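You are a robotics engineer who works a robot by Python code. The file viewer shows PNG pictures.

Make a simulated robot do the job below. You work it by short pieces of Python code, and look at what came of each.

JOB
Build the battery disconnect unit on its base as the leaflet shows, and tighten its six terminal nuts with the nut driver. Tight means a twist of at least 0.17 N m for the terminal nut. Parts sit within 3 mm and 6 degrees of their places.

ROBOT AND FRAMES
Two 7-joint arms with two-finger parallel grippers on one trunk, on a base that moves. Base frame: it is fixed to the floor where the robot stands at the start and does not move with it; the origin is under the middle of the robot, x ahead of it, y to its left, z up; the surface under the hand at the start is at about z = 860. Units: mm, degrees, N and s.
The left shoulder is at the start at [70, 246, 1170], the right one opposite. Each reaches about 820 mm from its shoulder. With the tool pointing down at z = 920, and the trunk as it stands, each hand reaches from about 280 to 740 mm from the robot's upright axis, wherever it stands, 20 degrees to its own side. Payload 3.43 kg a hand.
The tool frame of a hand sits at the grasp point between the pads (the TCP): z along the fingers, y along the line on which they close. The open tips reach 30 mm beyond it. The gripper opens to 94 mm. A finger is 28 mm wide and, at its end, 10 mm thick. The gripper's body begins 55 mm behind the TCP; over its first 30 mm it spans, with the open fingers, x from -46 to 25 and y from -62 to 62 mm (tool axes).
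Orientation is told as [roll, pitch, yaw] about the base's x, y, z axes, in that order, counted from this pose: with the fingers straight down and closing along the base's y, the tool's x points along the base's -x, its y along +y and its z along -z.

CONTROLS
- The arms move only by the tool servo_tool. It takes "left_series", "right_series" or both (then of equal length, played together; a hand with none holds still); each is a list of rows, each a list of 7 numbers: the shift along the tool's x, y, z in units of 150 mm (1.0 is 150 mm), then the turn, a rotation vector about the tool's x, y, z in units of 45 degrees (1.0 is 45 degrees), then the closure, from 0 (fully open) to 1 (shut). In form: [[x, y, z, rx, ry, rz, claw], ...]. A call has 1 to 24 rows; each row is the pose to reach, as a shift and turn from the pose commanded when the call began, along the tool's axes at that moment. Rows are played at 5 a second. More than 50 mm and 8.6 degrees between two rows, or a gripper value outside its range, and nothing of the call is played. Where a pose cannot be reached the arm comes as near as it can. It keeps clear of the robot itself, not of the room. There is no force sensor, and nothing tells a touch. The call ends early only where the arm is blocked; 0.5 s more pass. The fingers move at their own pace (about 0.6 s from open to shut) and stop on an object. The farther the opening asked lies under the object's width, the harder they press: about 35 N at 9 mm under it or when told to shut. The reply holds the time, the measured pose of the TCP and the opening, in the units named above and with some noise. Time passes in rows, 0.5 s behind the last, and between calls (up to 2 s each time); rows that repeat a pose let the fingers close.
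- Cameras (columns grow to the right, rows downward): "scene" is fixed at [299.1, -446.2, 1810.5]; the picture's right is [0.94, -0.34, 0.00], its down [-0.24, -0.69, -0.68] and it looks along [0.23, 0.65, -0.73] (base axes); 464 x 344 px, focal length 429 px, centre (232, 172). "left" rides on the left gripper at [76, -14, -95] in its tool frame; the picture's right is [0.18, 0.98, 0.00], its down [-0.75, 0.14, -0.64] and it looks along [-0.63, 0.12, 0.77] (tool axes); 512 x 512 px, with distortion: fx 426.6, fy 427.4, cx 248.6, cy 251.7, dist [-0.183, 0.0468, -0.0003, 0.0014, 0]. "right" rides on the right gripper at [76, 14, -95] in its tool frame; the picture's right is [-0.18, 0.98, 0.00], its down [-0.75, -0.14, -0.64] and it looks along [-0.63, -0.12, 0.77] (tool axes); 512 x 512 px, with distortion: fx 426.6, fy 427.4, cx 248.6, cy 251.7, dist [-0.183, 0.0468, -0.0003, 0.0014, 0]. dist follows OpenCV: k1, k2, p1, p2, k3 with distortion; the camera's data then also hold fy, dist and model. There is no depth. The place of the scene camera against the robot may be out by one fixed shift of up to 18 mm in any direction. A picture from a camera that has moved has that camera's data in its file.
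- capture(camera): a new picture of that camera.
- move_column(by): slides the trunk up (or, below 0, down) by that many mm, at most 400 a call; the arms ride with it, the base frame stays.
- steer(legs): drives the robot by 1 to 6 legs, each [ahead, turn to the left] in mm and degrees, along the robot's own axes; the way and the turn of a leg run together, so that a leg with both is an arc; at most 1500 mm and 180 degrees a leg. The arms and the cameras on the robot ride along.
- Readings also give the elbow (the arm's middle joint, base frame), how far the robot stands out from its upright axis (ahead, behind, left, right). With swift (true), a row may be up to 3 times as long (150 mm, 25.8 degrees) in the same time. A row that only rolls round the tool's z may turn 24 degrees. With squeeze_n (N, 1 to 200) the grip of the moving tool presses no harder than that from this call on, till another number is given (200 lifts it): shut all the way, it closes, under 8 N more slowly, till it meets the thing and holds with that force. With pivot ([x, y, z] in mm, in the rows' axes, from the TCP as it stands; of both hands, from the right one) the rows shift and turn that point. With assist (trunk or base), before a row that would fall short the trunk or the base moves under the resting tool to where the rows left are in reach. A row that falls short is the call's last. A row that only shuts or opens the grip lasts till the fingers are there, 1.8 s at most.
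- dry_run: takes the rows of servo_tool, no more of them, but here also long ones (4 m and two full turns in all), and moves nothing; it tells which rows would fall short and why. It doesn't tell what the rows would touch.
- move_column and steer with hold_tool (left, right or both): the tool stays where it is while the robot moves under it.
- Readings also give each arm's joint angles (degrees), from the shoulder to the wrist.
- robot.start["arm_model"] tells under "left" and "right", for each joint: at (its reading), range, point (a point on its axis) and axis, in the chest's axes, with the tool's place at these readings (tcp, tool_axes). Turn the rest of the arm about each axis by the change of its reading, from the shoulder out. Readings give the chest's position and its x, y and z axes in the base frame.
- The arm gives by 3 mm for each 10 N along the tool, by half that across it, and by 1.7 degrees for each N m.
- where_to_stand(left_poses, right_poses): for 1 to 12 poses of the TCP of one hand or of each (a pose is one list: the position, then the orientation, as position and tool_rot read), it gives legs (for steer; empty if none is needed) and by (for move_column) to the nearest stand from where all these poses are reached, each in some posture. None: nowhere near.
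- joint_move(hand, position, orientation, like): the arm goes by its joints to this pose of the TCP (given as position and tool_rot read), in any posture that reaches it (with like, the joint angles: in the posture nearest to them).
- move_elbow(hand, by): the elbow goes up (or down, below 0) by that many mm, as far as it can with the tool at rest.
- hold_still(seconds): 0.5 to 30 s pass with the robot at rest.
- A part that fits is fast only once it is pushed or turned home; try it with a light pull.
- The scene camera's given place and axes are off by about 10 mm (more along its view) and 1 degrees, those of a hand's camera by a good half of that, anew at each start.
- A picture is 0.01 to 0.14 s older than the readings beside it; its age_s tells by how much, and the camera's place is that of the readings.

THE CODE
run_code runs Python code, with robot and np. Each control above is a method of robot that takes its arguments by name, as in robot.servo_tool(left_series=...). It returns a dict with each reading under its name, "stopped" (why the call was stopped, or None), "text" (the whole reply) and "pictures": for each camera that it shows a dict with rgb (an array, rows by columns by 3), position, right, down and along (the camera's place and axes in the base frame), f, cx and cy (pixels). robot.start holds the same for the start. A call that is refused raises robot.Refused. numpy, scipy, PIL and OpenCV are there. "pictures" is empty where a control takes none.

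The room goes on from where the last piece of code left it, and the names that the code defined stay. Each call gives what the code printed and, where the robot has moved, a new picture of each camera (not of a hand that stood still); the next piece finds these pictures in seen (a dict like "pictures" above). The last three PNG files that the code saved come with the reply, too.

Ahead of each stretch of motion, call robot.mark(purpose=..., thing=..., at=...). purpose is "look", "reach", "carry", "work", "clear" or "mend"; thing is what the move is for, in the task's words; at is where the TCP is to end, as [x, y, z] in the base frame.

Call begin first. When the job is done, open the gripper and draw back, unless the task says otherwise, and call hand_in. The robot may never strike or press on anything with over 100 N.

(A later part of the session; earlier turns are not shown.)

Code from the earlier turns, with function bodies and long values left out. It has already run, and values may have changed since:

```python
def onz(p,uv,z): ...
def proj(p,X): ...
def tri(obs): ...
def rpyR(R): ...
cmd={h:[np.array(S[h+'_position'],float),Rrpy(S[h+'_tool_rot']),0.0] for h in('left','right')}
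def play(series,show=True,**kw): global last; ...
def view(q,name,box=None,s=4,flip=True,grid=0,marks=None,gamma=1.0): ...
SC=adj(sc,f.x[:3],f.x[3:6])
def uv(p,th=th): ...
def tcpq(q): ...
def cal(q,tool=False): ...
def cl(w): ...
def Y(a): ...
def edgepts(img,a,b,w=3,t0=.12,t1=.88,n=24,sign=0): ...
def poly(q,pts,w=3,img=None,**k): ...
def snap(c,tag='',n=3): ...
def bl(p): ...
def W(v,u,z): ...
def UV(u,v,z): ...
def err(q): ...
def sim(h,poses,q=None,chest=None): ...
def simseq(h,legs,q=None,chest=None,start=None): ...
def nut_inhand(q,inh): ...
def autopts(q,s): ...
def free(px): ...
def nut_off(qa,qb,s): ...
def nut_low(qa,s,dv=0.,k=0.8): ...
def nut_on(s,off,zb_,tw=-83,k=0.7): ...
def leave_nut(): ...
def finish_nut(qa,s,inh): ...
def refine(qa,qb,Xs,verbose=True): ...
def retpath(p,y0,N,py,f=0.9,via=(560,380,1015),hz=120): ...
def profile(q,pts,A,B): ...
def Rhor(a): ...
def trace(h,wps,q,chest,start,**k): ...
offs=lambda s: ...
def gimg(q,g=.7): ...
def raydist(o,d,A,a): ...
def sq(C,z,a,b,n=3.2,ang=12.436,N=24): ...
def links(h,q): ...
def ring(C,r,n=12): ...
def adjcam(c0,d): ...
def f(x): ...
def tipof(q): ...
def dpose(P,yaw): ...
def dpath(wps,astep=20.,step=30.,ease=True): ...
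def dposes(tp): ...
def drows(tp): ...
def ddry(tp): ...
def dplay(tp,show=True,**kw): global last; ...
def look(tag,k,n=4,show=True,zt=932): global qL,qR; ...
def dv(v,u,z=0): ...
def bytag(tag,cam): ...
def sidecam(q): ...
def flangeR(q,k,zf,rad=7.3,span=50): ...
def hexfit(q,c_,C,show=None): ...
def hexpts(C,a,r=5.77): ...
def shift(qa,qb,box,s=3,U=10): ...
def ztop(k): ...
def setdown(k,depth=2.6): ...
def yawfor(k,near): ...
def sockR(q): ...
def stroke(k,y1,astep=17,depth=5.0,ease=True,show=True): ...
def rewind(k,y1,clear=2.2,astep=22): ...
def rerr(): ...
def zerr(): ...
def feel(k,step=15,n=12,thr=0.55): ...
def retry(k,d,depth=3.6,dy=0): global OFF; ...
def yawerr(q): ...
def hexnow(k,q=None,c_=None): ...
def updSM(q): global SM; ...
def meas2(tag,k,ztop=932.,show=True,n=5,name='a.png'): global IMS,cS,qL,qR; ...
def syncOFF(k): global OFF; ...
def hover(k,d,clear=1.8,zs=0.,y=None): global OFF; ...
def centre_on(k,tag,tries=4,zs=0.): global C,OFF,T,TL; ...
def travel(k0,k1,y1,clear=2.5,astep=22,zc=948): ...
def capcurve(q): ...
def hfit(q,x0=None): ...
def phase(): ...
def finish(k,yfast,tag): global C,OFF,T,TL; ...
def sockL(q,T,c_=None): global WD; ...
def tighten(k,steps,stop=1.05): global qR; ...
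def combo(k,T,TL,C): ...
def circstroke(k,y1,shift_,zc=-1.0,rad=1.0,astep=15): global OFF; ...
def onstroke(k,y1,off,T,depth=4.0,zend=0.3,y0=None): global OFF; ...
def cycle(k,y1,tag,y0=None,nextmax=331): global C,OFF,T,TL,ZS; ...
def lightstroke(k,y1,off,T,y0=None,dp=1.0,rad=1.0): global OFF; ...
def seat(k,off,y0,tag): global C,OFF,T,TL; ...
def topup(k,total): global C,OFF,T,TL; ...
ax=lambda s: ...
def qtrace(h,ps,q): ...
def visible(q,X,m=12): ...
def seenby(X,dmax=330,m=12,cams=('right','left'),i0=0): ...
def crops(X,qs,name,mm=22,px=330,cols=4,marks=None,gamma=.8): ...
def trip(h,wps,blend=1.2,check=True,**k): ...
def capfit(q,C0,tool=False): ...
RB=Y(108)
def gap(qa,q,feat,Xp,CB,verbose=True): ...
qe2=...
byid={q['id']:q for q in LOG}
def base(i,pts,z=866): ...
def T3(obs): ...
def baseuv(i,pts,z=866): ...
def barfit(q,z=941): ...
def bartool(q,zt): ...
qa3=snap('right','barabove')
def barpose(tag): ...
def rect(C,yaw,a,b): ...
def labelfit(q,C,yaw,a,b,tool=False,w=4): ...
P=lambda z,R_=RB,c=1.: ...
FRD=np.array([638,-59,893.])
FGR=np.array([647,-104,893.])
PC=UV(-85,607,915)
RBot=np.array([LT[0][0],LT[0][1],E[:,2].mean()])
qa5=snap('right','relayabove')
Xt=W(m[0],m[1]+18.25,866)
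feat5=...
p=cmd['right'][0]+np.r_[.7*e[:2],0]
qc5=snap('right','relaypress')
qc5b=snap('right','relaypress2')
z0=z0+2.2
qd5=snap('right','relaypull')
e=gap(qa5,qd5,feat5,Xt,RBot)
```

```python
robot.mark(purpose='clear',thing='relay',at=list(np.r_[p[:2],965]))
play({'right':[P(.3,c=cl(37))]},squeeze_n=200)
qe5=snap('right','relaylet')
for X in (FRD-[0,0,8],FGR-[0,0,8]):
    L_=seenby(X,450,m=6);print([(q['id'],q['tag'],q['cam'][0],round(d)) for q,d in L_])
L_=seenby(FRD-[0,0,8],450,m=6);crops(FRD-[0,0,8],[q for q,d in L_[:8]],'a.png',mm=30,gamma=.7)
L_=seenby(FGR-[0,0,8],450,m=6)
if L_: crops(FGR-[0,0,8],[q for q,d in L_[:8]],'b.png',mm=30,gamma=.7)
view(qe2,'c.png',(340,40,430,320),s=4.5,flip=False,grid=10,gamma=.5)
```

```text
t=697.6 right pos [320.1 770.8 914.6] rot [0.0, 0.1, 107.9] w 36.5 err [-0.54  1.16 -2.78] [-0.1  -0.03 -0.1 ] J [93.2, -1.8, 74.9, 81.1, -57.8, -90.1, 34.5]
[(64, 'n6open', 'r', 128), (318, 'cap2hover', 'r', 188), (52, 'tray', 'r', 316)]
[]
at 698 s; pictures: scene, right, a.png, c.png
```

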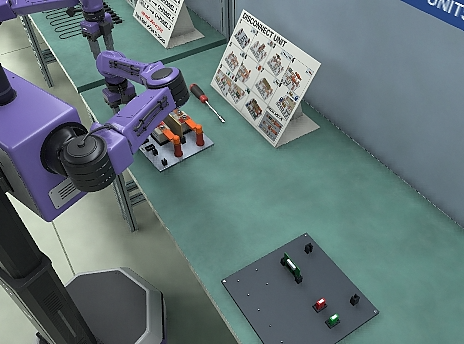

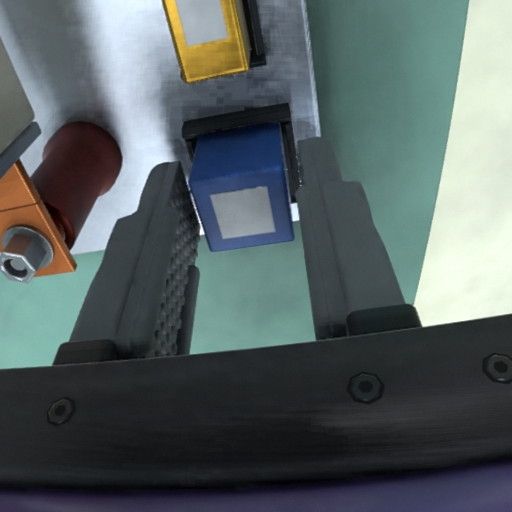

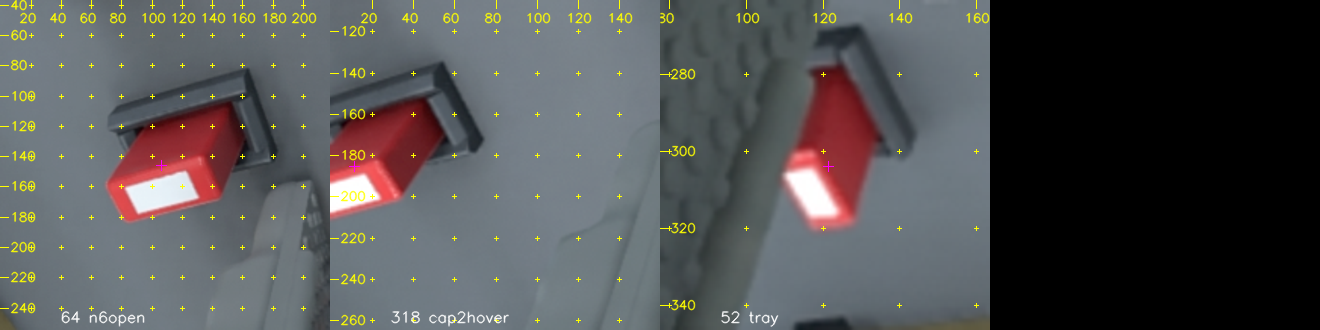

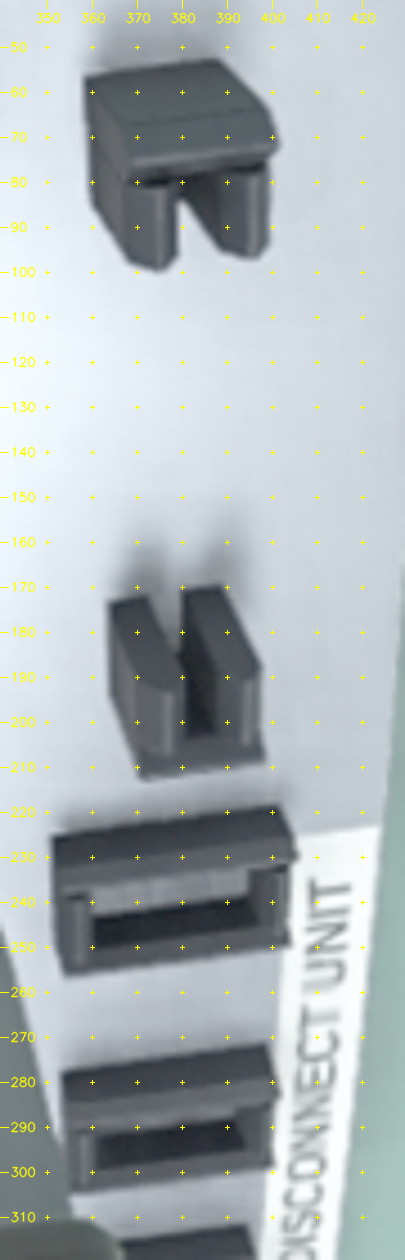

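```python
base(qe2,[(350.5,225),(401.5,218.3),(353,277.5),(399,271.7)])
base(qe2,[(357.7,56.2),(388,52.5),(359.5,85.5),(363.3,173.3),(372,172),(380,170.8),(388.5,169.5),(364,194)])
for z in (882,884,886,888): print(z,[np.round(bl(onz(cal(qe2),px,z)),1) for px in [(368.5,75),(401.7,71.3),(375,99.5),(395.5,96.5),(376.5,193),(394.5,191)]])
q64=byid[64]
LP=poly(q64,[(81.5,159),(123,148.5),(131,168.5),(90,179.5)],w=2.5,img=q64['rgb'].min(2).astype(float))
for z in (889,891,893,895):
    X=onz(cal(q64),LP,z);print(z,X.mean(0).round(1),uv(X.mean(0)),[np.linalg.norm(X[i]-X[i-1]).round(1) for i in range(4)],np.degrees(np.arctan2(*((X[0]-X[1])+(X[3]-X[2]))[[1,0]])).round(1))
baseuv(64,[(162.5,81),(78,107),(183,139)],866.5)
baseuv(318,[(54.5,134.5),(75,172)],866.5)
print('scene',uv(onz(SC,(321,300.7),893)),uv(onz(SC,(334,316.3),893)))
```

```text
324 [(556.9, 465.1), (528.6, 465.4), (556.5, 505.5), (528.3, 505.9)]
324 [(549.5, 375.0), (536.3, 375.1), (549.4, 388.1), (549.2, 433.6), (544.8, 433.6), (540.7, 433.5), (536.4, 433.5), (549.1, 446.1)]
882 [array([548.7, 378.3]), array([535.1, 378.6]), array([546.3, 389.1]), array([537.7, 389. ]), array([546.2, 435.6]), array([537.5, 435.9])]
884 [array([549.1, 377.6]), array([535.7, 377.9]), array([546.8, 388.3]), array([538.3, 388.2]), array([546.7, 434.2]), array([538.1, 434.5])]
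886 [array([549.5, 376.9]), array([536.3, 377.2]), array([547.2, 387.5]), array([538.8, 387.4]), array([547.2, 432.8]), array([538.7, 433.1])]
888 [array([550. , 376.2]), array([536.9, 376.5]), array([547.7, 386.6]), array([539.4, 386.5]), array([547.6, 431.5]), array([539.2, 431.8])]
889 [637.7 -55.5 889. ] [-191.48  610.79] [5.8, 12.9, 5.9, 12.9] 13.0
891 [636.9 -56.5 891. ] [-192.35  609.8 ] [5.7, 12.6, 5.8, 12.7] 13.0
893 [636.1 -57.6 893. ] [-193.23  608.81] [5.6, 12.4, 5.7, 12.4] 13.0
895 [635.4 -58.7 895. ] [-194.1   607.82] [5.5, 12.1, 5.6, 12.2] 13.0
64 [(-203.7, 593.4), (-203.1, 622.5), (-183.8, 593.2)]
318 [(-203.8, 592.7), (-185.3, 592.2)]
scene [-195.39  609.65] [-240.35  609.7 ]
at 698 s; pictures: none, as the robot has not moved
```

```python
FRD=UV(-194.5,607.6,895);FGR=UV(-239.5,607.6,895);HR=W(542.5,513.6,866);HG=W(542.5,473.7,866);print(FRD,FGR)
RT=Y(12.6);RF=Y(18)
p=cmd['right'][0].copy()
hov=FRD+[2.8,-.3,56]
wps=[(p+[0,0,45],RB,cl(37),22),(W(556,540,1003),Y(98),cl(34)),(W(640,250,1005),Y(62),cl(30)),(hov+[-8,40,35],Y(17),cl(28)),(hov,RT,cl(28),22)]
ps=trip('right',wps,blend=.9)
for x in ps: print(np.round(bl(x[0]),1),x[0][2].round(),end='; ')
q_,_=sim('right',ps)
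q_=simseq('right',[('down',[(FRD+[0,0,16],RT,.8)]),
 ('red',[(FRD+[0,0,70],RT,1.),(W(640,250,1010),Y(15),1.),(W(560,450,1010),RF,1.),(HR+[0,0,100],RF,1.),(HR+[0,0,45],RF,1.)]),
 ('togreen',[(HR+[0,0,100],RF,1.),(W(560,450,1003),RF,1.),(W(640,250,1003),Y(15),1.),(FGR+[0,0,70],RT,1.),(FGR+[0,0,16],RT,1.)]),
 ('green',[(FGR+[0,0,70],RT,1.),(W(640,250,1010),Y(15),1.),(W(560,420,1010),RF,1.),(HG+[0,0,100],RF,1.),(HG+[0,0,45],RF,1.)]),
 ('topcb',[(HG+[0,0,100],RF,1.),(W(560,420,1003),Y(25),1.),(W(640,250,1003),Y(60),1.),(PC+[0,0,70],Y(102.4),1.),(PC+[0,0,20],Y(102.4),1.)]),
 ('pcb',[(PC+[0,0,70],Y(102.4),1.),(W(640,250,1020),Y(105),1.),(W(543,410,1020),RB,1.),(W(543,410,935),RB,1.)])],q=q_,start=ps[-1])
```

```text
[635.23 -59.09 895.  ] [ 644.92 -103.04  895.  ]
27 J [ 129.  115.   68.   72.  -68. -121.   22.] elbow [ 311.   10. 1105.] min z 1105 margin 19 (J4) perr 0 | every row is in reach
[542.8 632.9] 928.0; [543.  631.2] 949.0; [545.4 614.7] 968.0; [550.1 581.5] 985.0; [556.6 544.1] 998.0; [566.  505.6] 1003.0; [577.3 466.5] 1004.0; [588.6 427.4] 1004.0; [599.9 388.3] 1004.0; [611.3 349.2] 1004.0; [622.6 310.1] 1005.0; [633.  270.9] 1005.0; [636.9 231.2] 1004.0; [634.  190.8] 1003.0; [629.9 150.3] 1001.0; [625.8 109.8] 999.0; [621.7  69.4] 998.0; [617.7  28.9] 996.0; [613.6 -11.6] 994.0; [609.5 -52.1] 993.0; [605.4 -92.5] 991.0; [ 601.3 -133. ] 989.0; [ 597.2 -173.5] 988.0; [ 593.7 -207.4] 983.0; [ 591.3 -229.5] 972.0; [ 589.4 -245.6] 958.0; [ 588.4 -253.6] 951.0;    down 1 J [ 131.  117.   61.   72.  -72. -114.   17.] elbow [ 307.   11. 1094.] min z 1094 margin 30 (J2) perr 0
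   red 23 J [ 99.  21.  69. 109. -63. -84. 126.] elbow [ 490.  368. 1210.] min z 1099 margin 19 (J4) perr 0
   togreen 24 J [ 134.  112.   59.   57.  -72. -110.    7.] elbow [ 331.   17. 1108.] min z 1105 margin 19 (J4) perr 0
   green 23 J [100.  29.  68. 116. -65. -84. 126.] elbow [ 500.  329. 1210.] min z 1104 margin 18 (J4) perr 0
   topcb 20 J [ 120.  121.   67.   97.  -65. -117.  -50.] elbow [ 279.    1. 1103.] min z 1103 margin 18 (J4) perr 0
   pcb 19 J [ 99.  44.  72. 127. -65. -91.  35.] elbow [ 505.  252. 1203.] min z 1108 margin 16 (J4) perr 0
at 698 s; pictures: scene
```

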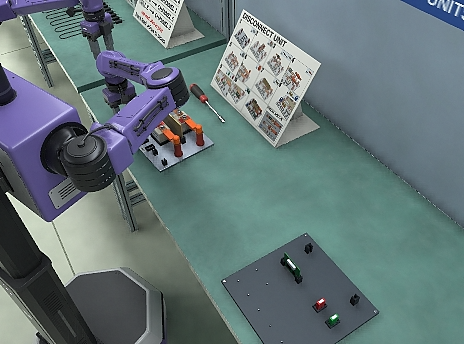

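```python
wps=[(p+[0,0,45],RB,cl(37),24),(W(556,540,1003),Y(98),cl(34),47),(W(640,250,1005),Y(60),cl(30),48),(hov+[-8,40,35],Y(17),cl(28),48),(hov,RT,cl(28),26)]
ps=trip('right',wps,blend=.9)
robot.mark(purpose='reach',thing='red fuse',at=[FRD[0],FRD[1],911])
play({'right':ps})
qh=snap('right','redhover')
view(qh,'a.png',s=2,flip=False,marks=proj(cal(qh),np.r_[rect(FRD,12.6,12,5.4),rect(FGR,12.6,12,5.4)]),gamma=.8)
```

```text
24 J [ 130.  115.   67.   72.  -68. -122.   22.] elbow [ 312.   10. 1103.] min z 1103 margin 19 (J4) perr 0 | every row is in reach
t=703.1 right pos [635.5 -59.1 945.5] rot [0.2, 0.1, 12.3] w 27.9 err [-2.53  0.29 -5.5 ] [ 0.17  0.14 -0.3 ] J [128.0, 115.6, 67.4, 72.8, -67.6, -120.0, 21.7]
at 703 s; pictures: scene, right, a.png
```

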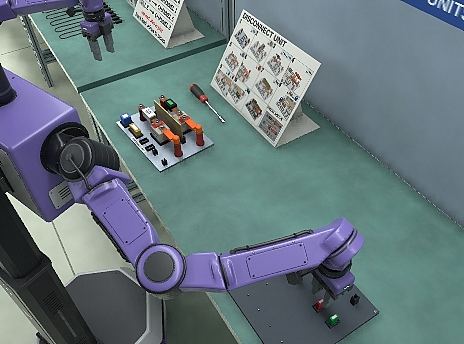

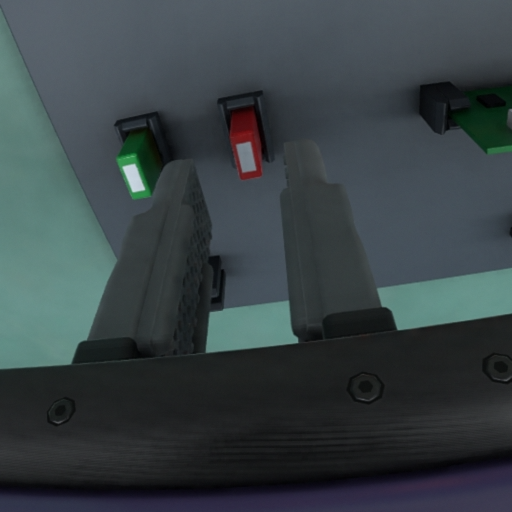

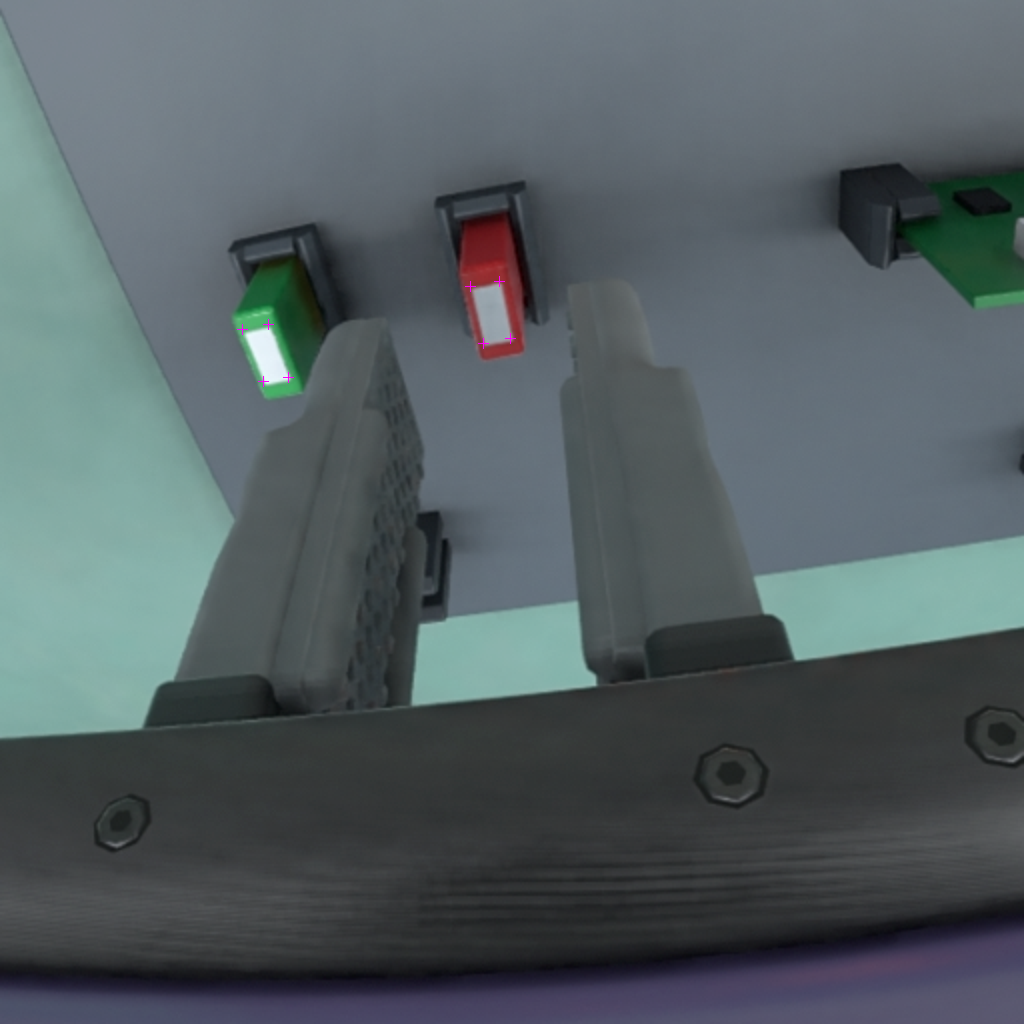

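```python
lf=labelfit(qh,FRD,12.6,12,5.4,w=2.5);print(lf,uv(lf[0]));lg=labelfit(qh,FGR,12.6,12,5.4,w=2.5);print(lg,uv(lg[0]))
X,r_=tri([(cal(qh),proj(cal(qh),lf[0])),(cal(q64),proj(cal(q64),onz(cal(q64),LP,895).mean(0)))]);print(X,r_)
FRD=np.r_[lf[0][:2],895];FGR=np.r_[lg[0][:2],895];t,R=tcpq(qh);print(err(qh),rpyR(R))
RT=Y(12.9)
tg=np.r_[FRD[:2],910]-err(qh);tg[:2]-=(R[:,2]*20)[:2];tg[2]-=.5
ps=trip('right',[(np.r_[tg[:2],932],RT,cl(24),16),(tg,RT,cl(20),11)],blend=.5)
play({'right':ps})
qo=snap('right','redopen');t,R=tcpq(qo)
lf=labelfit(qo,FRD,12.6,12,5.4,w=4);print(lf,'in tool',(lf[0]-t)@R,t)
view(qo,'a.png',(160,100,330,270),s=5,flip=False,gamma=.7)
```

```text
(array([635.65, -58.76, 895.  ]), 12.677630519044529, 12.207068355226639, 5.568989409948156) [-194.27  608.08]
(array([ 645.59, -102.64,  895.  ]), 12.441956780029237, 12.122111159308352, 5.530789624973428) [-239.26  608.34]
[635.35 -58.79 895.34] [array([-0.1, -0.3]), array([-0.4,  0.2])]
[-2.23  0.5  -4.83] [ 0.16  0.13 12.32]
4 J [ 130.  116.   62.   71.  -71. -113.   17.] elbow [ 310.   11. 1098.] min z 1098 margin 31 (J2) perr 0 | every row is in reach
t=704.8 right pos [636.6 -60.6 908.6] rot [0.2, 0.3, 12.5] w 20.0 err [-1.33 -1.3  -5.73] [ 0.13  0.34 -0.4 ] J [128.9, 116.1, 61.4, 71.2, -70.8, -112.1, 17.1]
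(array([635.93, -58.99, 895.  ]), 12.874346290450365, 12.385662751014618, 5.529712171395906) in tool [-0.24  0.33 13.94] [635.84 -59.39 908.94]
at 705 s; pictures: scene, right, a.png
```

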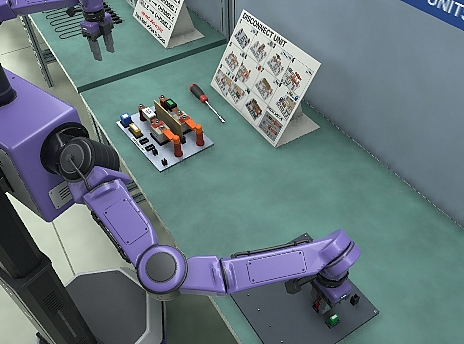

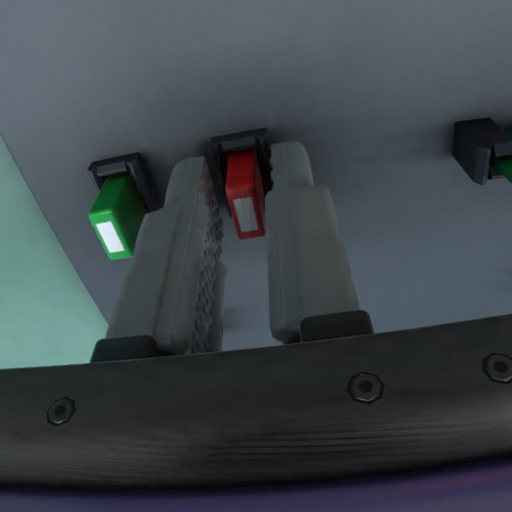

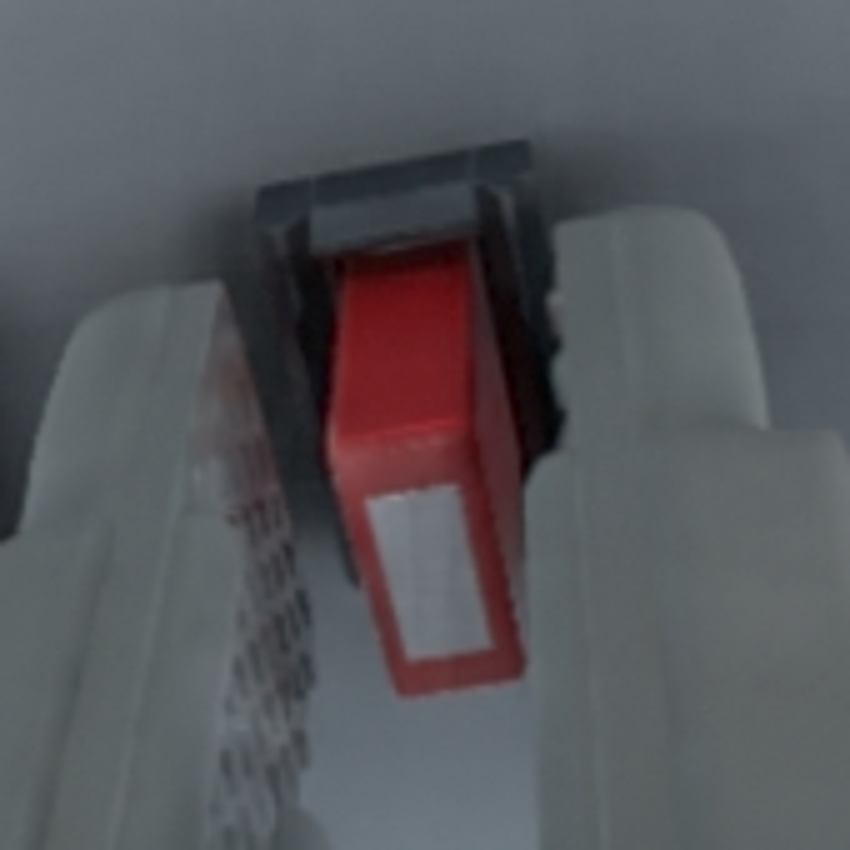

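```python
play({'right':[(cmd['right'][0],RT,1.)]})
qg=snap('right','redgrip');p=cmd['right'][0].copy()
RBot=np.array([0,0,13.94+29.])
hov=np.r_[HR[:2]+[1.5,-.8],934]
robot.mark(purpose='carry',thing='red fuse',at=[HR[0],HR[1],909])
ps=trip('right',[(p+[0,0,22],RT,1.,14),(p+[-6,20,80],RT,1.),(W(630,250,1012),Y(15),1.,48),(W(556,440,1012),RF,1.,48),(hov+dv(0,-10,55),RF,1.,45),(hov,RF,1.,22)],blend=.8)
for x in ps: print(np.round(bl(x[0]),1),x[0][2].round(),end='; ')
view(qg,'a.png',(160,100,330,270),s=5,flip=False,gamma=.7)
```

```text
t=705.5 right pos [633.2 -58.8 908.2] rot [0.0, -0.1, 12.5] w 7.9 err [-4.73  0.5  -6.13] [ 0.02 -0.1  -0.4 ] J [128.7, 116.7, 61.7, 72.0, -71.4, -111.8, 17.2]
23 J [ 99.  23.  73. 110. -61. -89. 128.] elbow [ 493.  360. 1209.] min z 1102 margin 17 (J4) perr 0 | every row is in reach
[ 588.4 -253.5] 921.0; [ 588.4 -251.1] 939.0; [ 588.7 -240.5] 970.0; [ 590.7 -212.4] 992.0; [ 594.3 -168.4] 997.0; [ 598.3 -121.9] 998.0; [602.3 -75.3] 1000.0; [606.2 -28.8] 1002.0; [610.2  17.8] 1003.0; [614.2  64.4] 1005.0; [618.1 110.9] 1007.0; [622.1 157.5] 1009.0; [626.1 204. ] 1010.0; [625.1 249.9] 1012.0; [612.8 294.1] 1012.0; [595.9 337.7] 1012.0; [578.9 381.2] 1012.0; [562.7 424.5] 1011.0; [551.  466.3] 1002.0; [545.1 496.2] 986.0; [543.7 506.6] 966.0; [543.7 510.5] 945.0; [543.7 512.4] 934.0;
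at 705 s; pictures: scene, right, a.png
```

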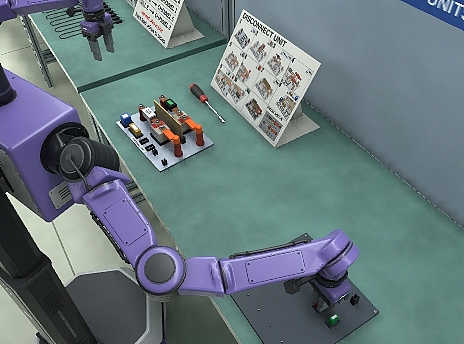

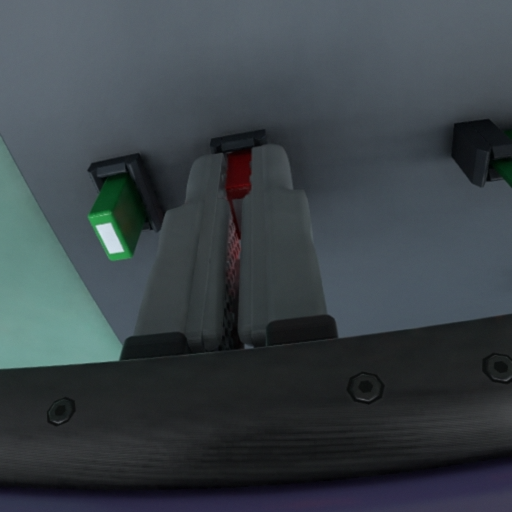

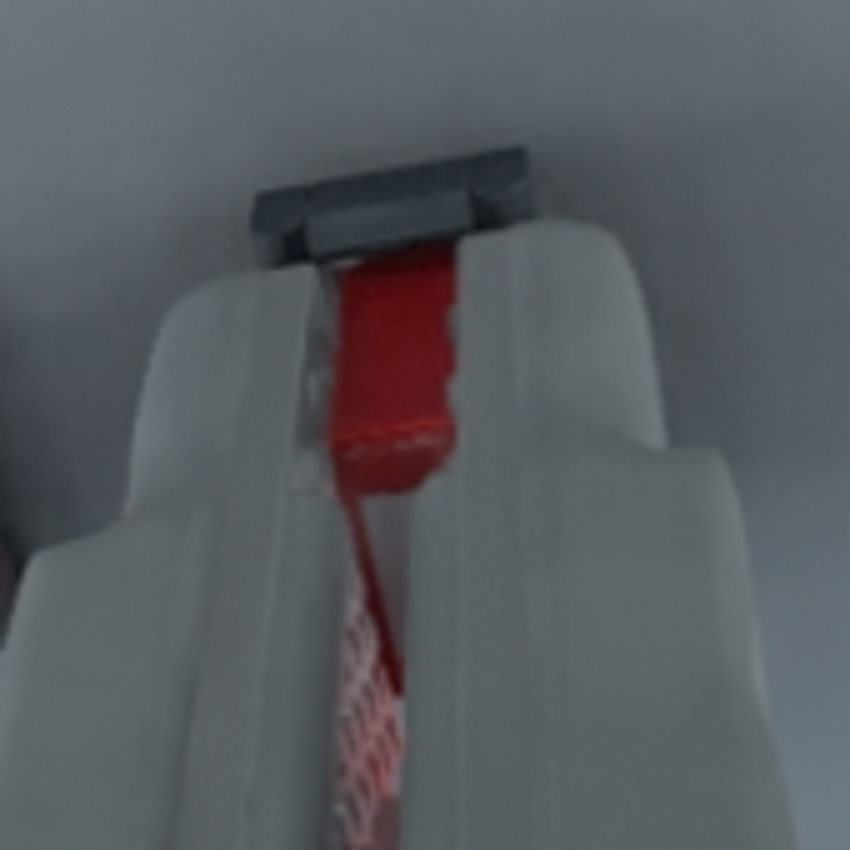

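```python
play({'right':ps})
qa6=snap('right','redabove');t,R=tcpq(qa6);X=t+R@RBot;print(bl(X),X[2],rpyR(R))
view(qa6,'a.png',(180,70,300,200),s=8,flip=False,grid=10,marks=np.r_[proj(cal(qa6),rect(HR,18,28.4,17.4)),proj(cal(qa6,True),rect(RBot,0,20,9))],gamma=.6)
```

```text
t=710.6 right pos [357.3 659.4 929.5] rot [0.1, 0.3, 17.6] w 7.9 err [-1.44  4.1  -4.5 ] [ 0.    0.32 -0.4 ] J [99.1, 21.5, 72.4, 108.9, -60.6, -87.6, 127.4]
[543.13 516.38] 887.0541456348959 [ 0.11  0.28 17.63]
at 711 s; pictures: scene, right, a.png
```

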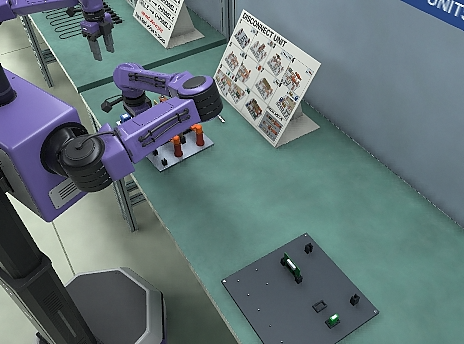

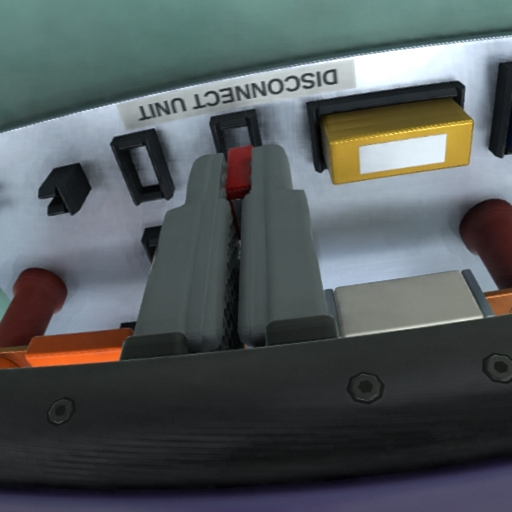

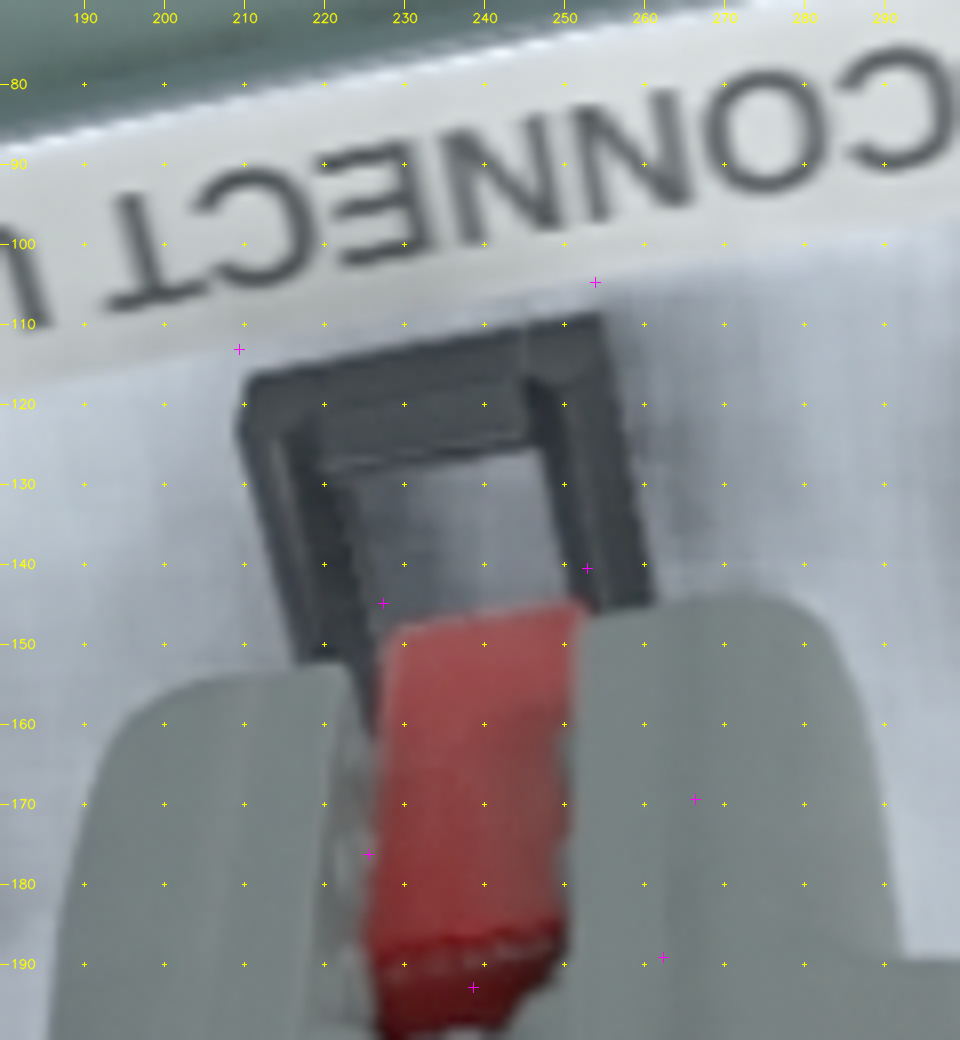

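```python
ca=cal(qa6)
for z in (866,868):
    cs=onz(ca,np.array([(210.4,116.3),(255,108.3)]),z);print(z,[bl(x) for x in cs]);base(qe2,[(353,277.5),(399,271.7)],z);base(qa3,[(412.8,41.3),(467,34.8),(412.5,74)],z)
m=bl(cs.mean(0));Xt=W(m[0]+14.2,m[1],868)
b=onz(cal(qa6,True),np.array([(228,148),(252.5,144.2)]),41);print(b)
RBot=np.array([b[:,0].mean()-9.8,-.1,41.])
e=Xt-(t+R@RBot);print(bl(Xt),bl(e),e[2])
feat6=[onz(ca,px,868) for px in [(210.4,116.3),(255,108.3),(200,101),(232,94),(272,86),(318,78),(150,110),(111,137),(307,102),(156,128)]]
RF=Y(18.35)
p=cmd['right'][0]+np.r_[.85*e[:2],0];h_=-e[2]-10.5
play({'right':[(p+[0,0,-z],RF,1.) for z in (h_*.25,h_*.7,h_)]})
qb6=snap('right','redlow');e=gap(qa6,qb6,feat6,Xt,RBot)
view(qb6,'a.png',(180,70,300,200),s=7,flip=False,gamma=.6)
```

```text
866 [array([529.59, 504.97]), array([529.73, 522.44])]
324 [(556.5, 505.5), (528.3, 505.9)]
330 [(556.0, 504.8), (527.7, 504.8), (556.1, 521.8)]
868 [array([528.84, 505.31]), array([528.98, 522.56])]
324 [(556.9, 503.4), (528.9, 503.9)]
330 [(556.7, 504.3), (528.6, 504.3), (556.7, 521.1)]
[[ 9.74 -4.28 41.  ]
 [ 9.6   4.26 41.  ]]
[543.11 513.94] [-0.16 -2.33] -20.993291563235857
t=711.5 right pos [358.1 654.5 918.5] rot [0.1, 0.2, 18.1] w 7.9 err [-1.12  1.12 -5.01] [ 0.03  0.22 -0.25] J [98.3, 21.8, 71.5, 109.2, -62.1, -86.6, 126.7]
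  tracked 10 of 10 shift [0.32 0.4 ] 0.97 res [0.2 3.4 0.2 0.2 0.2 0.2 0.4 0.1 0.4 0.6]
target minus part [-0.09  1.03] height of part above target 11.51 err [-0.29  2.57] -3.0
at 711 s; pictures: scene, right, a.png
```

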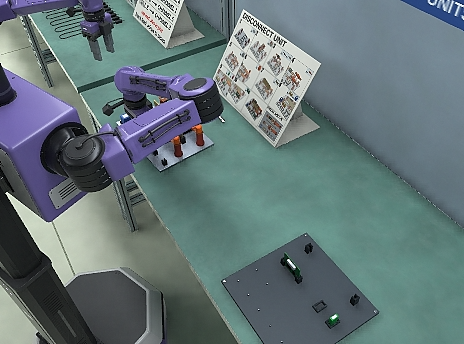

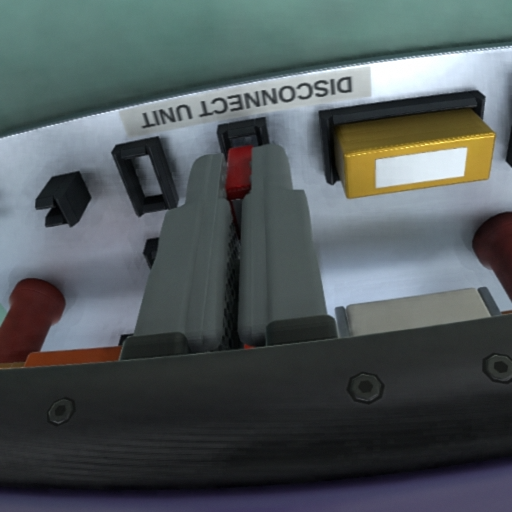

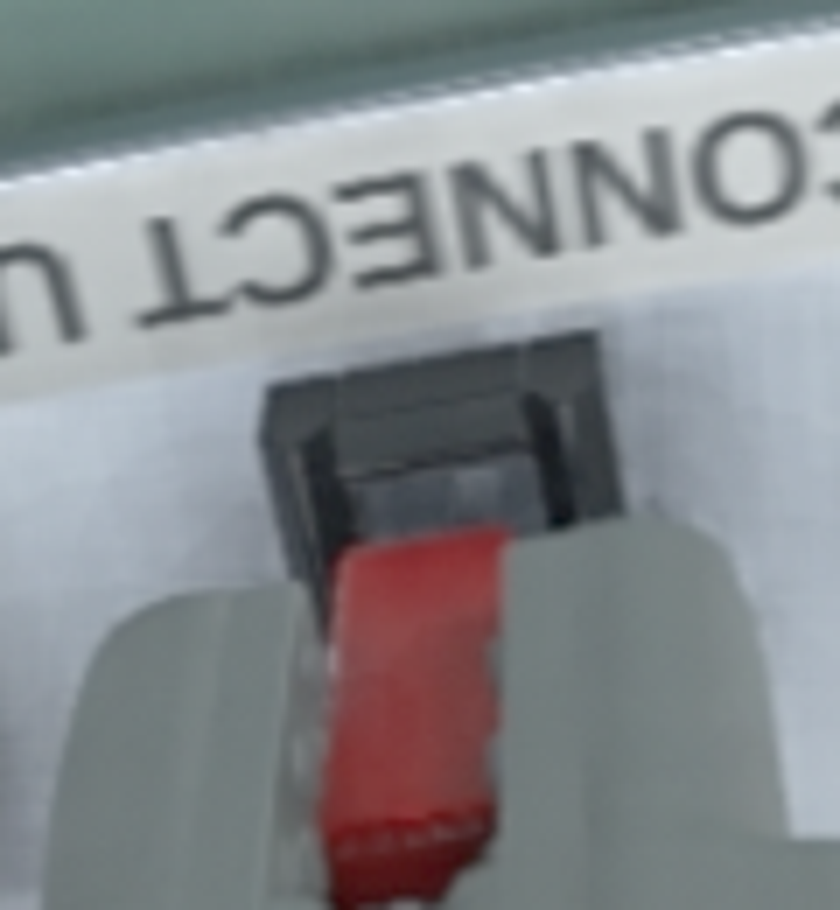

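```python
robot.mark(purpose='work',thing='red fuse',at=[Xt[0],Xt[1],909])
p=cmd['right'][0]+np.r_[.75*e[:2],0];z0=p[2]+e[2]
P=lambda z,c=1.:(np.r_[p[:2],z0+z],RF,c)
play({'right':[P(z) for z in (10,7.5,4,0,-4,-7,-8)]})
qc6=snap('right','redpress');e=gap(qa6,qc6,feat6,Xt,RBot)
view(qc6,'a.png',(180,80,300,210),s=7,flip=False,gamma=.6)
```

```text
t=713.0 right pos [357.3 656.  908.1] rot [0.2, -0.1, 18.2] w 7.9 err [-1.62  1.91  4.1 ] [ 0.22 -0.03 -0.15] J [96.8, 21.4, 71.1, 108.4, -64.0, -85.8, 126.5]
  tracked 10 of 10 shift [0.49 0.81] 0.45 res [0.4 1.7 0.2 0.1 0.6 0.2 0.6 0.4 0.5 0.3]
target minus part [0.31 0.08] height of part above target 0.14 err [-0.78  2.6 ] 5.14
at 713 s; pictures: scene, right, a.png
```

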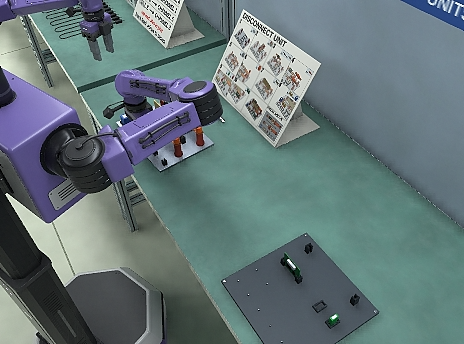

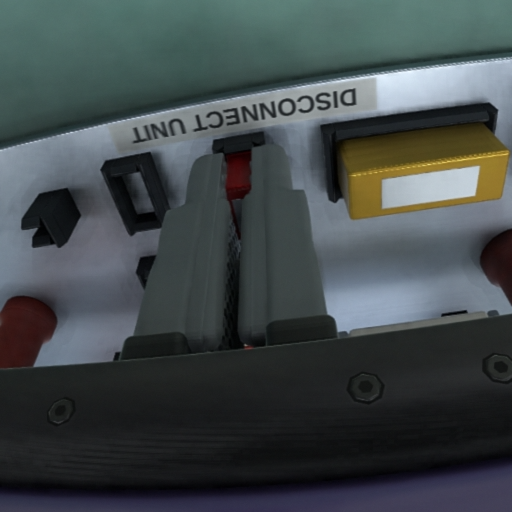

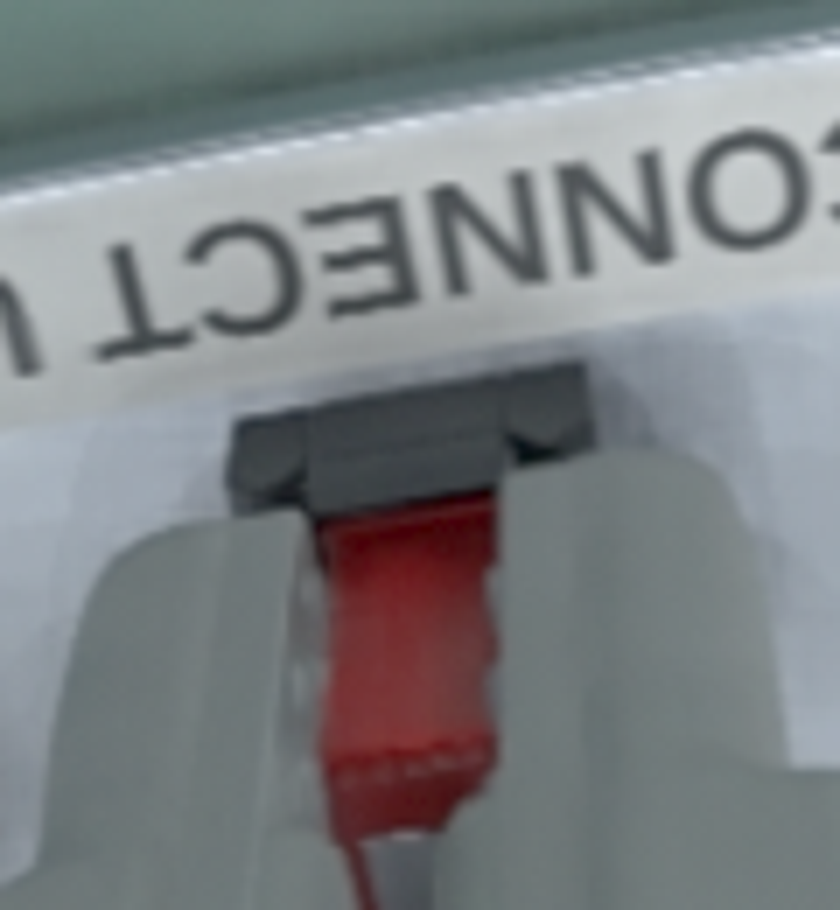

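```python
play({'right':[P(z) for z in (-3.5,1,4)]})
qd6=snap('right','redpull');e=gap(qa6,qd6,feat6,Xt,RBot)
view(qd6,'a.png',(180,80,300,210),s=7,flip=False,gamma=.6)
```

```text
t=714.1 right pos [357.6 656.3 908.5] rot [-0.1, 0.5, 18.1] w 7.9 err [-1.32  2.21 -7.5 ] [-0.25  0.44 -0.25] J [97.3, 21.2, 70.9, 108.4, -63.1, -85.8, 126.4]
  tracked 10 of 10 shift [1.07 0.85] 0.78 res [0.4 1.9 0.2 0.2 0.4 0.1 0.3 0.2 0.5 0.5]
target minus part [0.25 0.12] height of part above target 0.33 err [-0.39  2.82] -6.67
at 714 s; pictures: scene, a.png
```

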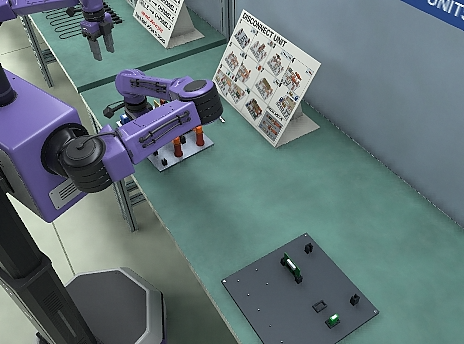

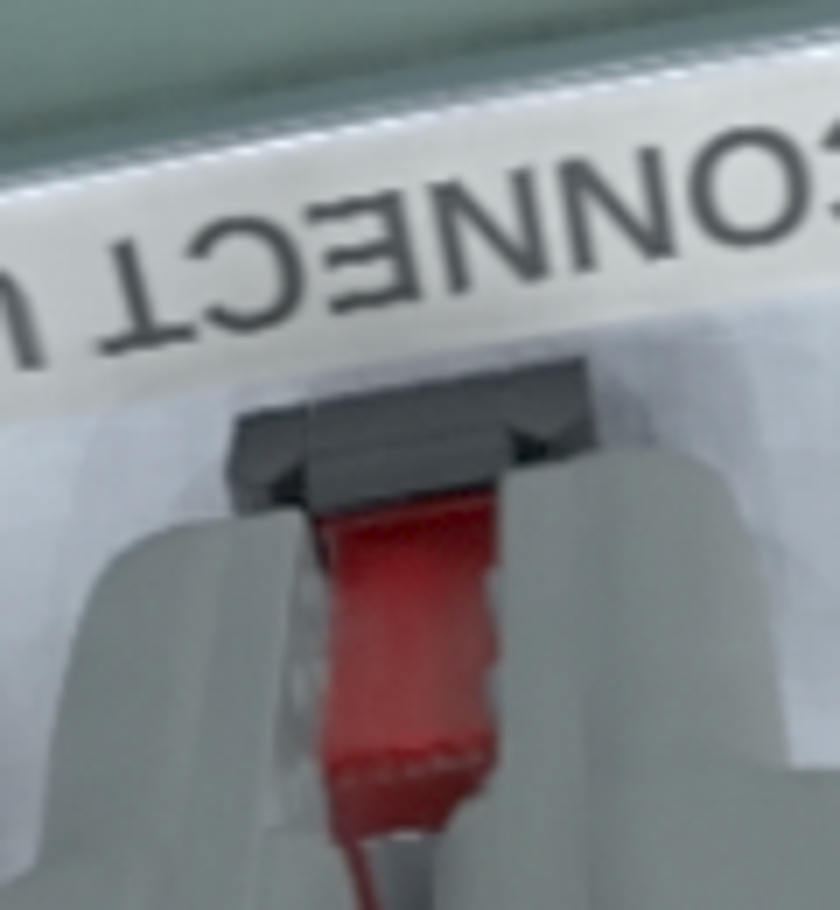

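```python
robot.mark(purpose='clear',thing='red fuse',at=list(np.r_[p[:2],960]))
play({'right':[P(0),P(0,cl(20))]})
qe6=snap('right','redlet')
p=cmd['right'][0].copy();hov=FGR+[2.4,-.3,52]
ps=trip('right',[(p+[0,0,42],RF,cl(20),24),(W(556,440,1000),RF,cl(22),47),(W(630,250,1003),Y(15),cl(24),48),(hov+[-8,40,38],RT,cl(24),48),(hov,RT,cl(24),26)],blend=.8)
robot.mark(purpose='reach',thing='green fuse',at=[FGR[0],FGR[1],909])
for x in ps: print(np.round(bl(x[0]),1),x[0][2].round(),end='; ')
play({'right':ps})
qh=snap('right','greenhover')
lf=labelfit(qh,FGR,12.6,12,5.4,w=3);print(lf,uv(lf[0]),err(qh))
```

```text
t=715.0 right pos [356.8 655.3 908.1] rot [0.3, 0.2, 18.2] w 19.9 err [-2.12  1.21 -3.9 ] [ 0.22  0.28 -0.15] J [97.3, 21.4, 70.7, 108.7, -63.9, -85.2, 126.4]
22 J [ 132.  110.   65.   58.  -70. -117.   11.] elbow [ 334.   14. 1115.] min z 1108 margin 17 (J4) perr 0 | every row is in reach
[543.5 511.2] 924.0; [544.2 507. ] 947.0; [548.4 483.4] 972.0; [556.7 444.7] 993.0; [570.6 402.5] 1001.0; [587.7 358.7] 1001.0; [604.7 314.9] 1002.0; [620.7 270.9] 1003.0; [627.1 225.5] 1002.0; [624.3 178.8] 1000.0; [620.5 131.9] 999.0; [616.7  85. ] 997.0; [613.   38.2] 995.0; [609.2  -8.7] 994.0; [605.5 -55.5] 992.0; [ 601.7 -102.4] 991.0; [ 597.9 -149.3] 989.0; [ 594.2 -196.1] 987.0; [ 590.5 -240.2] 984.0; [ 587.7 -270. ] 973.0; [ 585.5 -288.9] 956.0; [ 584.5 -298.1] 947.0; t=719.9 right pos [ 643.5 -101.8  942.6] rot [-0.1, 0.0, 12.9] w 23.6 err [-4.49  1.14 -4.4 ] [-0.1  -0.02  0.  ] J [127.1, 110.5, 66.2, 59.3, -68.5, -114.4, 9.9]
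(array([ 645.29, -102.87,  895.  ]), 12.988469121279719, 12.250421464707395, 5.5175724720468695) [-239.41  608.  ] [-3.79  0.63 -3.87]
at 720 s; pictures: scene, right
```

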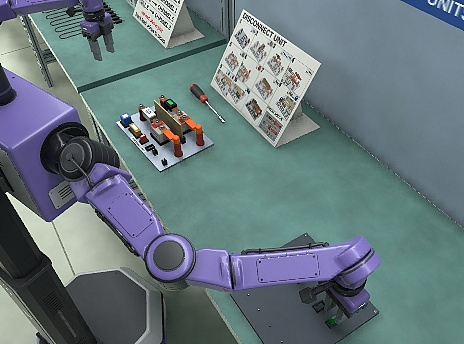

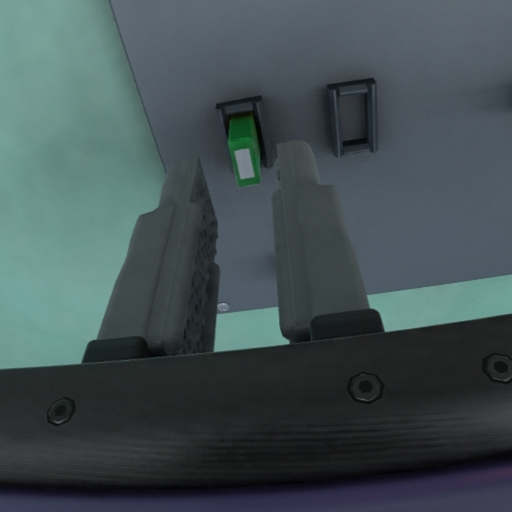

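```python
FGR=np.r_[lf[0][:2],895];t,R=tcpq(qh)
tg=np.r_[FGR[:2],909.6]-err(qh);tg[:2]-=(R[:,2]*20)[:2]
ps=trip('right',[(np.r_[tg[:2],930],RT,cl(22),16),(tg,RT,cl(20),11)],blend=.5)
play({'right':ps})
qo=snap('right','greenopen');t,R=tcpq(qo)
lf=labelfit(qo,FGR,12.6,12,5.4,w=4);GT=(lf[0]-t)@R;print(lf,'in tool',GT,t)
if abs(GT[1])<1.3 and abs(GT[0])<3:
    play({'right':[(cmd['right'][0],RT,1.)]});qg=snap('right','greengrip')
    view(qg,'a.png',(160,100,330,270),s=5,flip=False,gamma=.7)
```

```text
4 J [ 129.  110.   59.   56.  -69. -107.    6.] elbow [ 335.   14. 1120.] min z 1120 margin 37 (J2) perr 0 | every row is in reach
t=721.3 right pos [ 646.3 -102.8  909.6] rot [-0.2, 0.1, 12.9] w 20.3 err [-2.8   0.69 -3.87] [-0.22  0.05  0.  ] J [130.7, 110.9, 58.4, 57.3, -70.9, -107.7, 6.0]
(array([ 646.26, -102.54,  895.  ]), 13.33511343832182, 12.488946544552263, 7.307281524768652) in tool [-1.17  0.6  14.48] [ 645.28 -103.35  909.48]
t=721.9 right pos [ 646.4 -102.9  909.4] rot [-0.2, 0.1, 12.9] w 7.7 err [-2.7   0.59 -4.07] [-0.22  0.05  0.  ] J [130.7, 110.9, 58.3, 57.3, -70.9, -107.6, 6.0]
at 722 s; pictures: scene, right, a.png
```

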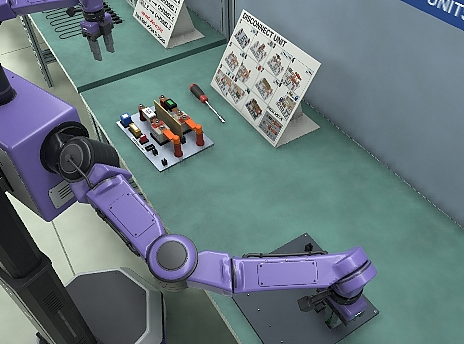

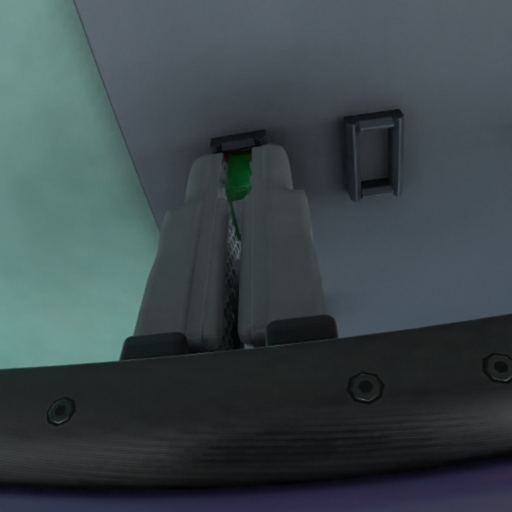

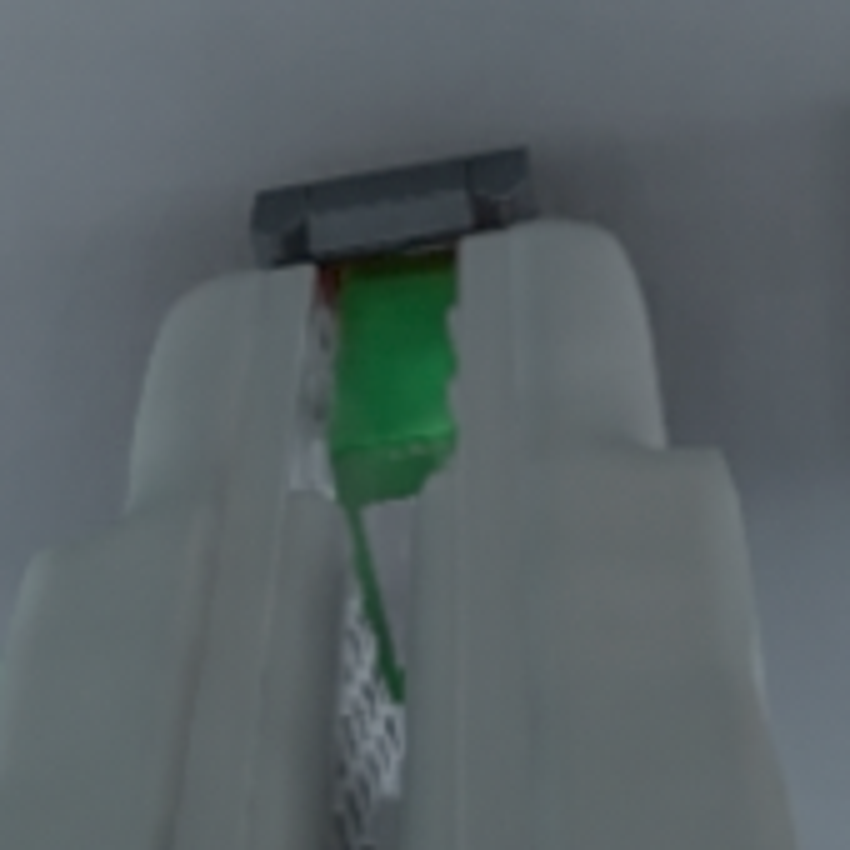

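```python
p=cmd['right'][0].copy();HG=W(543.1,473.6,868)
hov=np.r_[(HG+dv(.2,-3.2,0))[:2],933]
robot.mark(purpose='carry',thing='green fuse',at=[HG[0],HG[1],909])
ps=trip('right',[(p+[0,0,22],RT,1.,14),(p+[-6,20,80],RT,1.),(W(630,250,1012),Y(15),1.,48),(W(556,410,1012),RF,1.,48),(hov+dv(0,-10,55),RF,1.,45),(hov,RF,1.,22)],blend=.8)
play({'right':ps})
qa7=snap('right','greenabove');t,R=tcpq(qa7);X=t+R@RBot;print(bl(X),X[2],rpyR(R))
view(qa7,'a.png',(180,70,300,200),s=8,flip=False,grid=10,marks=np.r_[proj(cal(qa7),rect(HG,18,28.4,17.4)),proj(cal(qa7,True),rect(RBot,0,20,9))],gamma=.6)
```

```text
23 J [ 99.  30.  72. 117. -63. -88. 127.] elbow [ 501.  319. 1213.] min z 1118 margin 17 (J4) perr 0 | every row is in reach
t=727.1 right pos [369.6 618.4 928. ] rot [0.0, 0.1, 18.2] w 7.7 err [-1.75  3.13 -5.  ] [-0.03  0.09 -0.15] J [99.2, 30.0, 71.9, 116.6, -62.7, -88.5, 127.0]
[542.29 472.8 ] 887.6372122865445 [ 0.07  0.14 18.11]
at 727 s; pictures: scene, right, a.png
```

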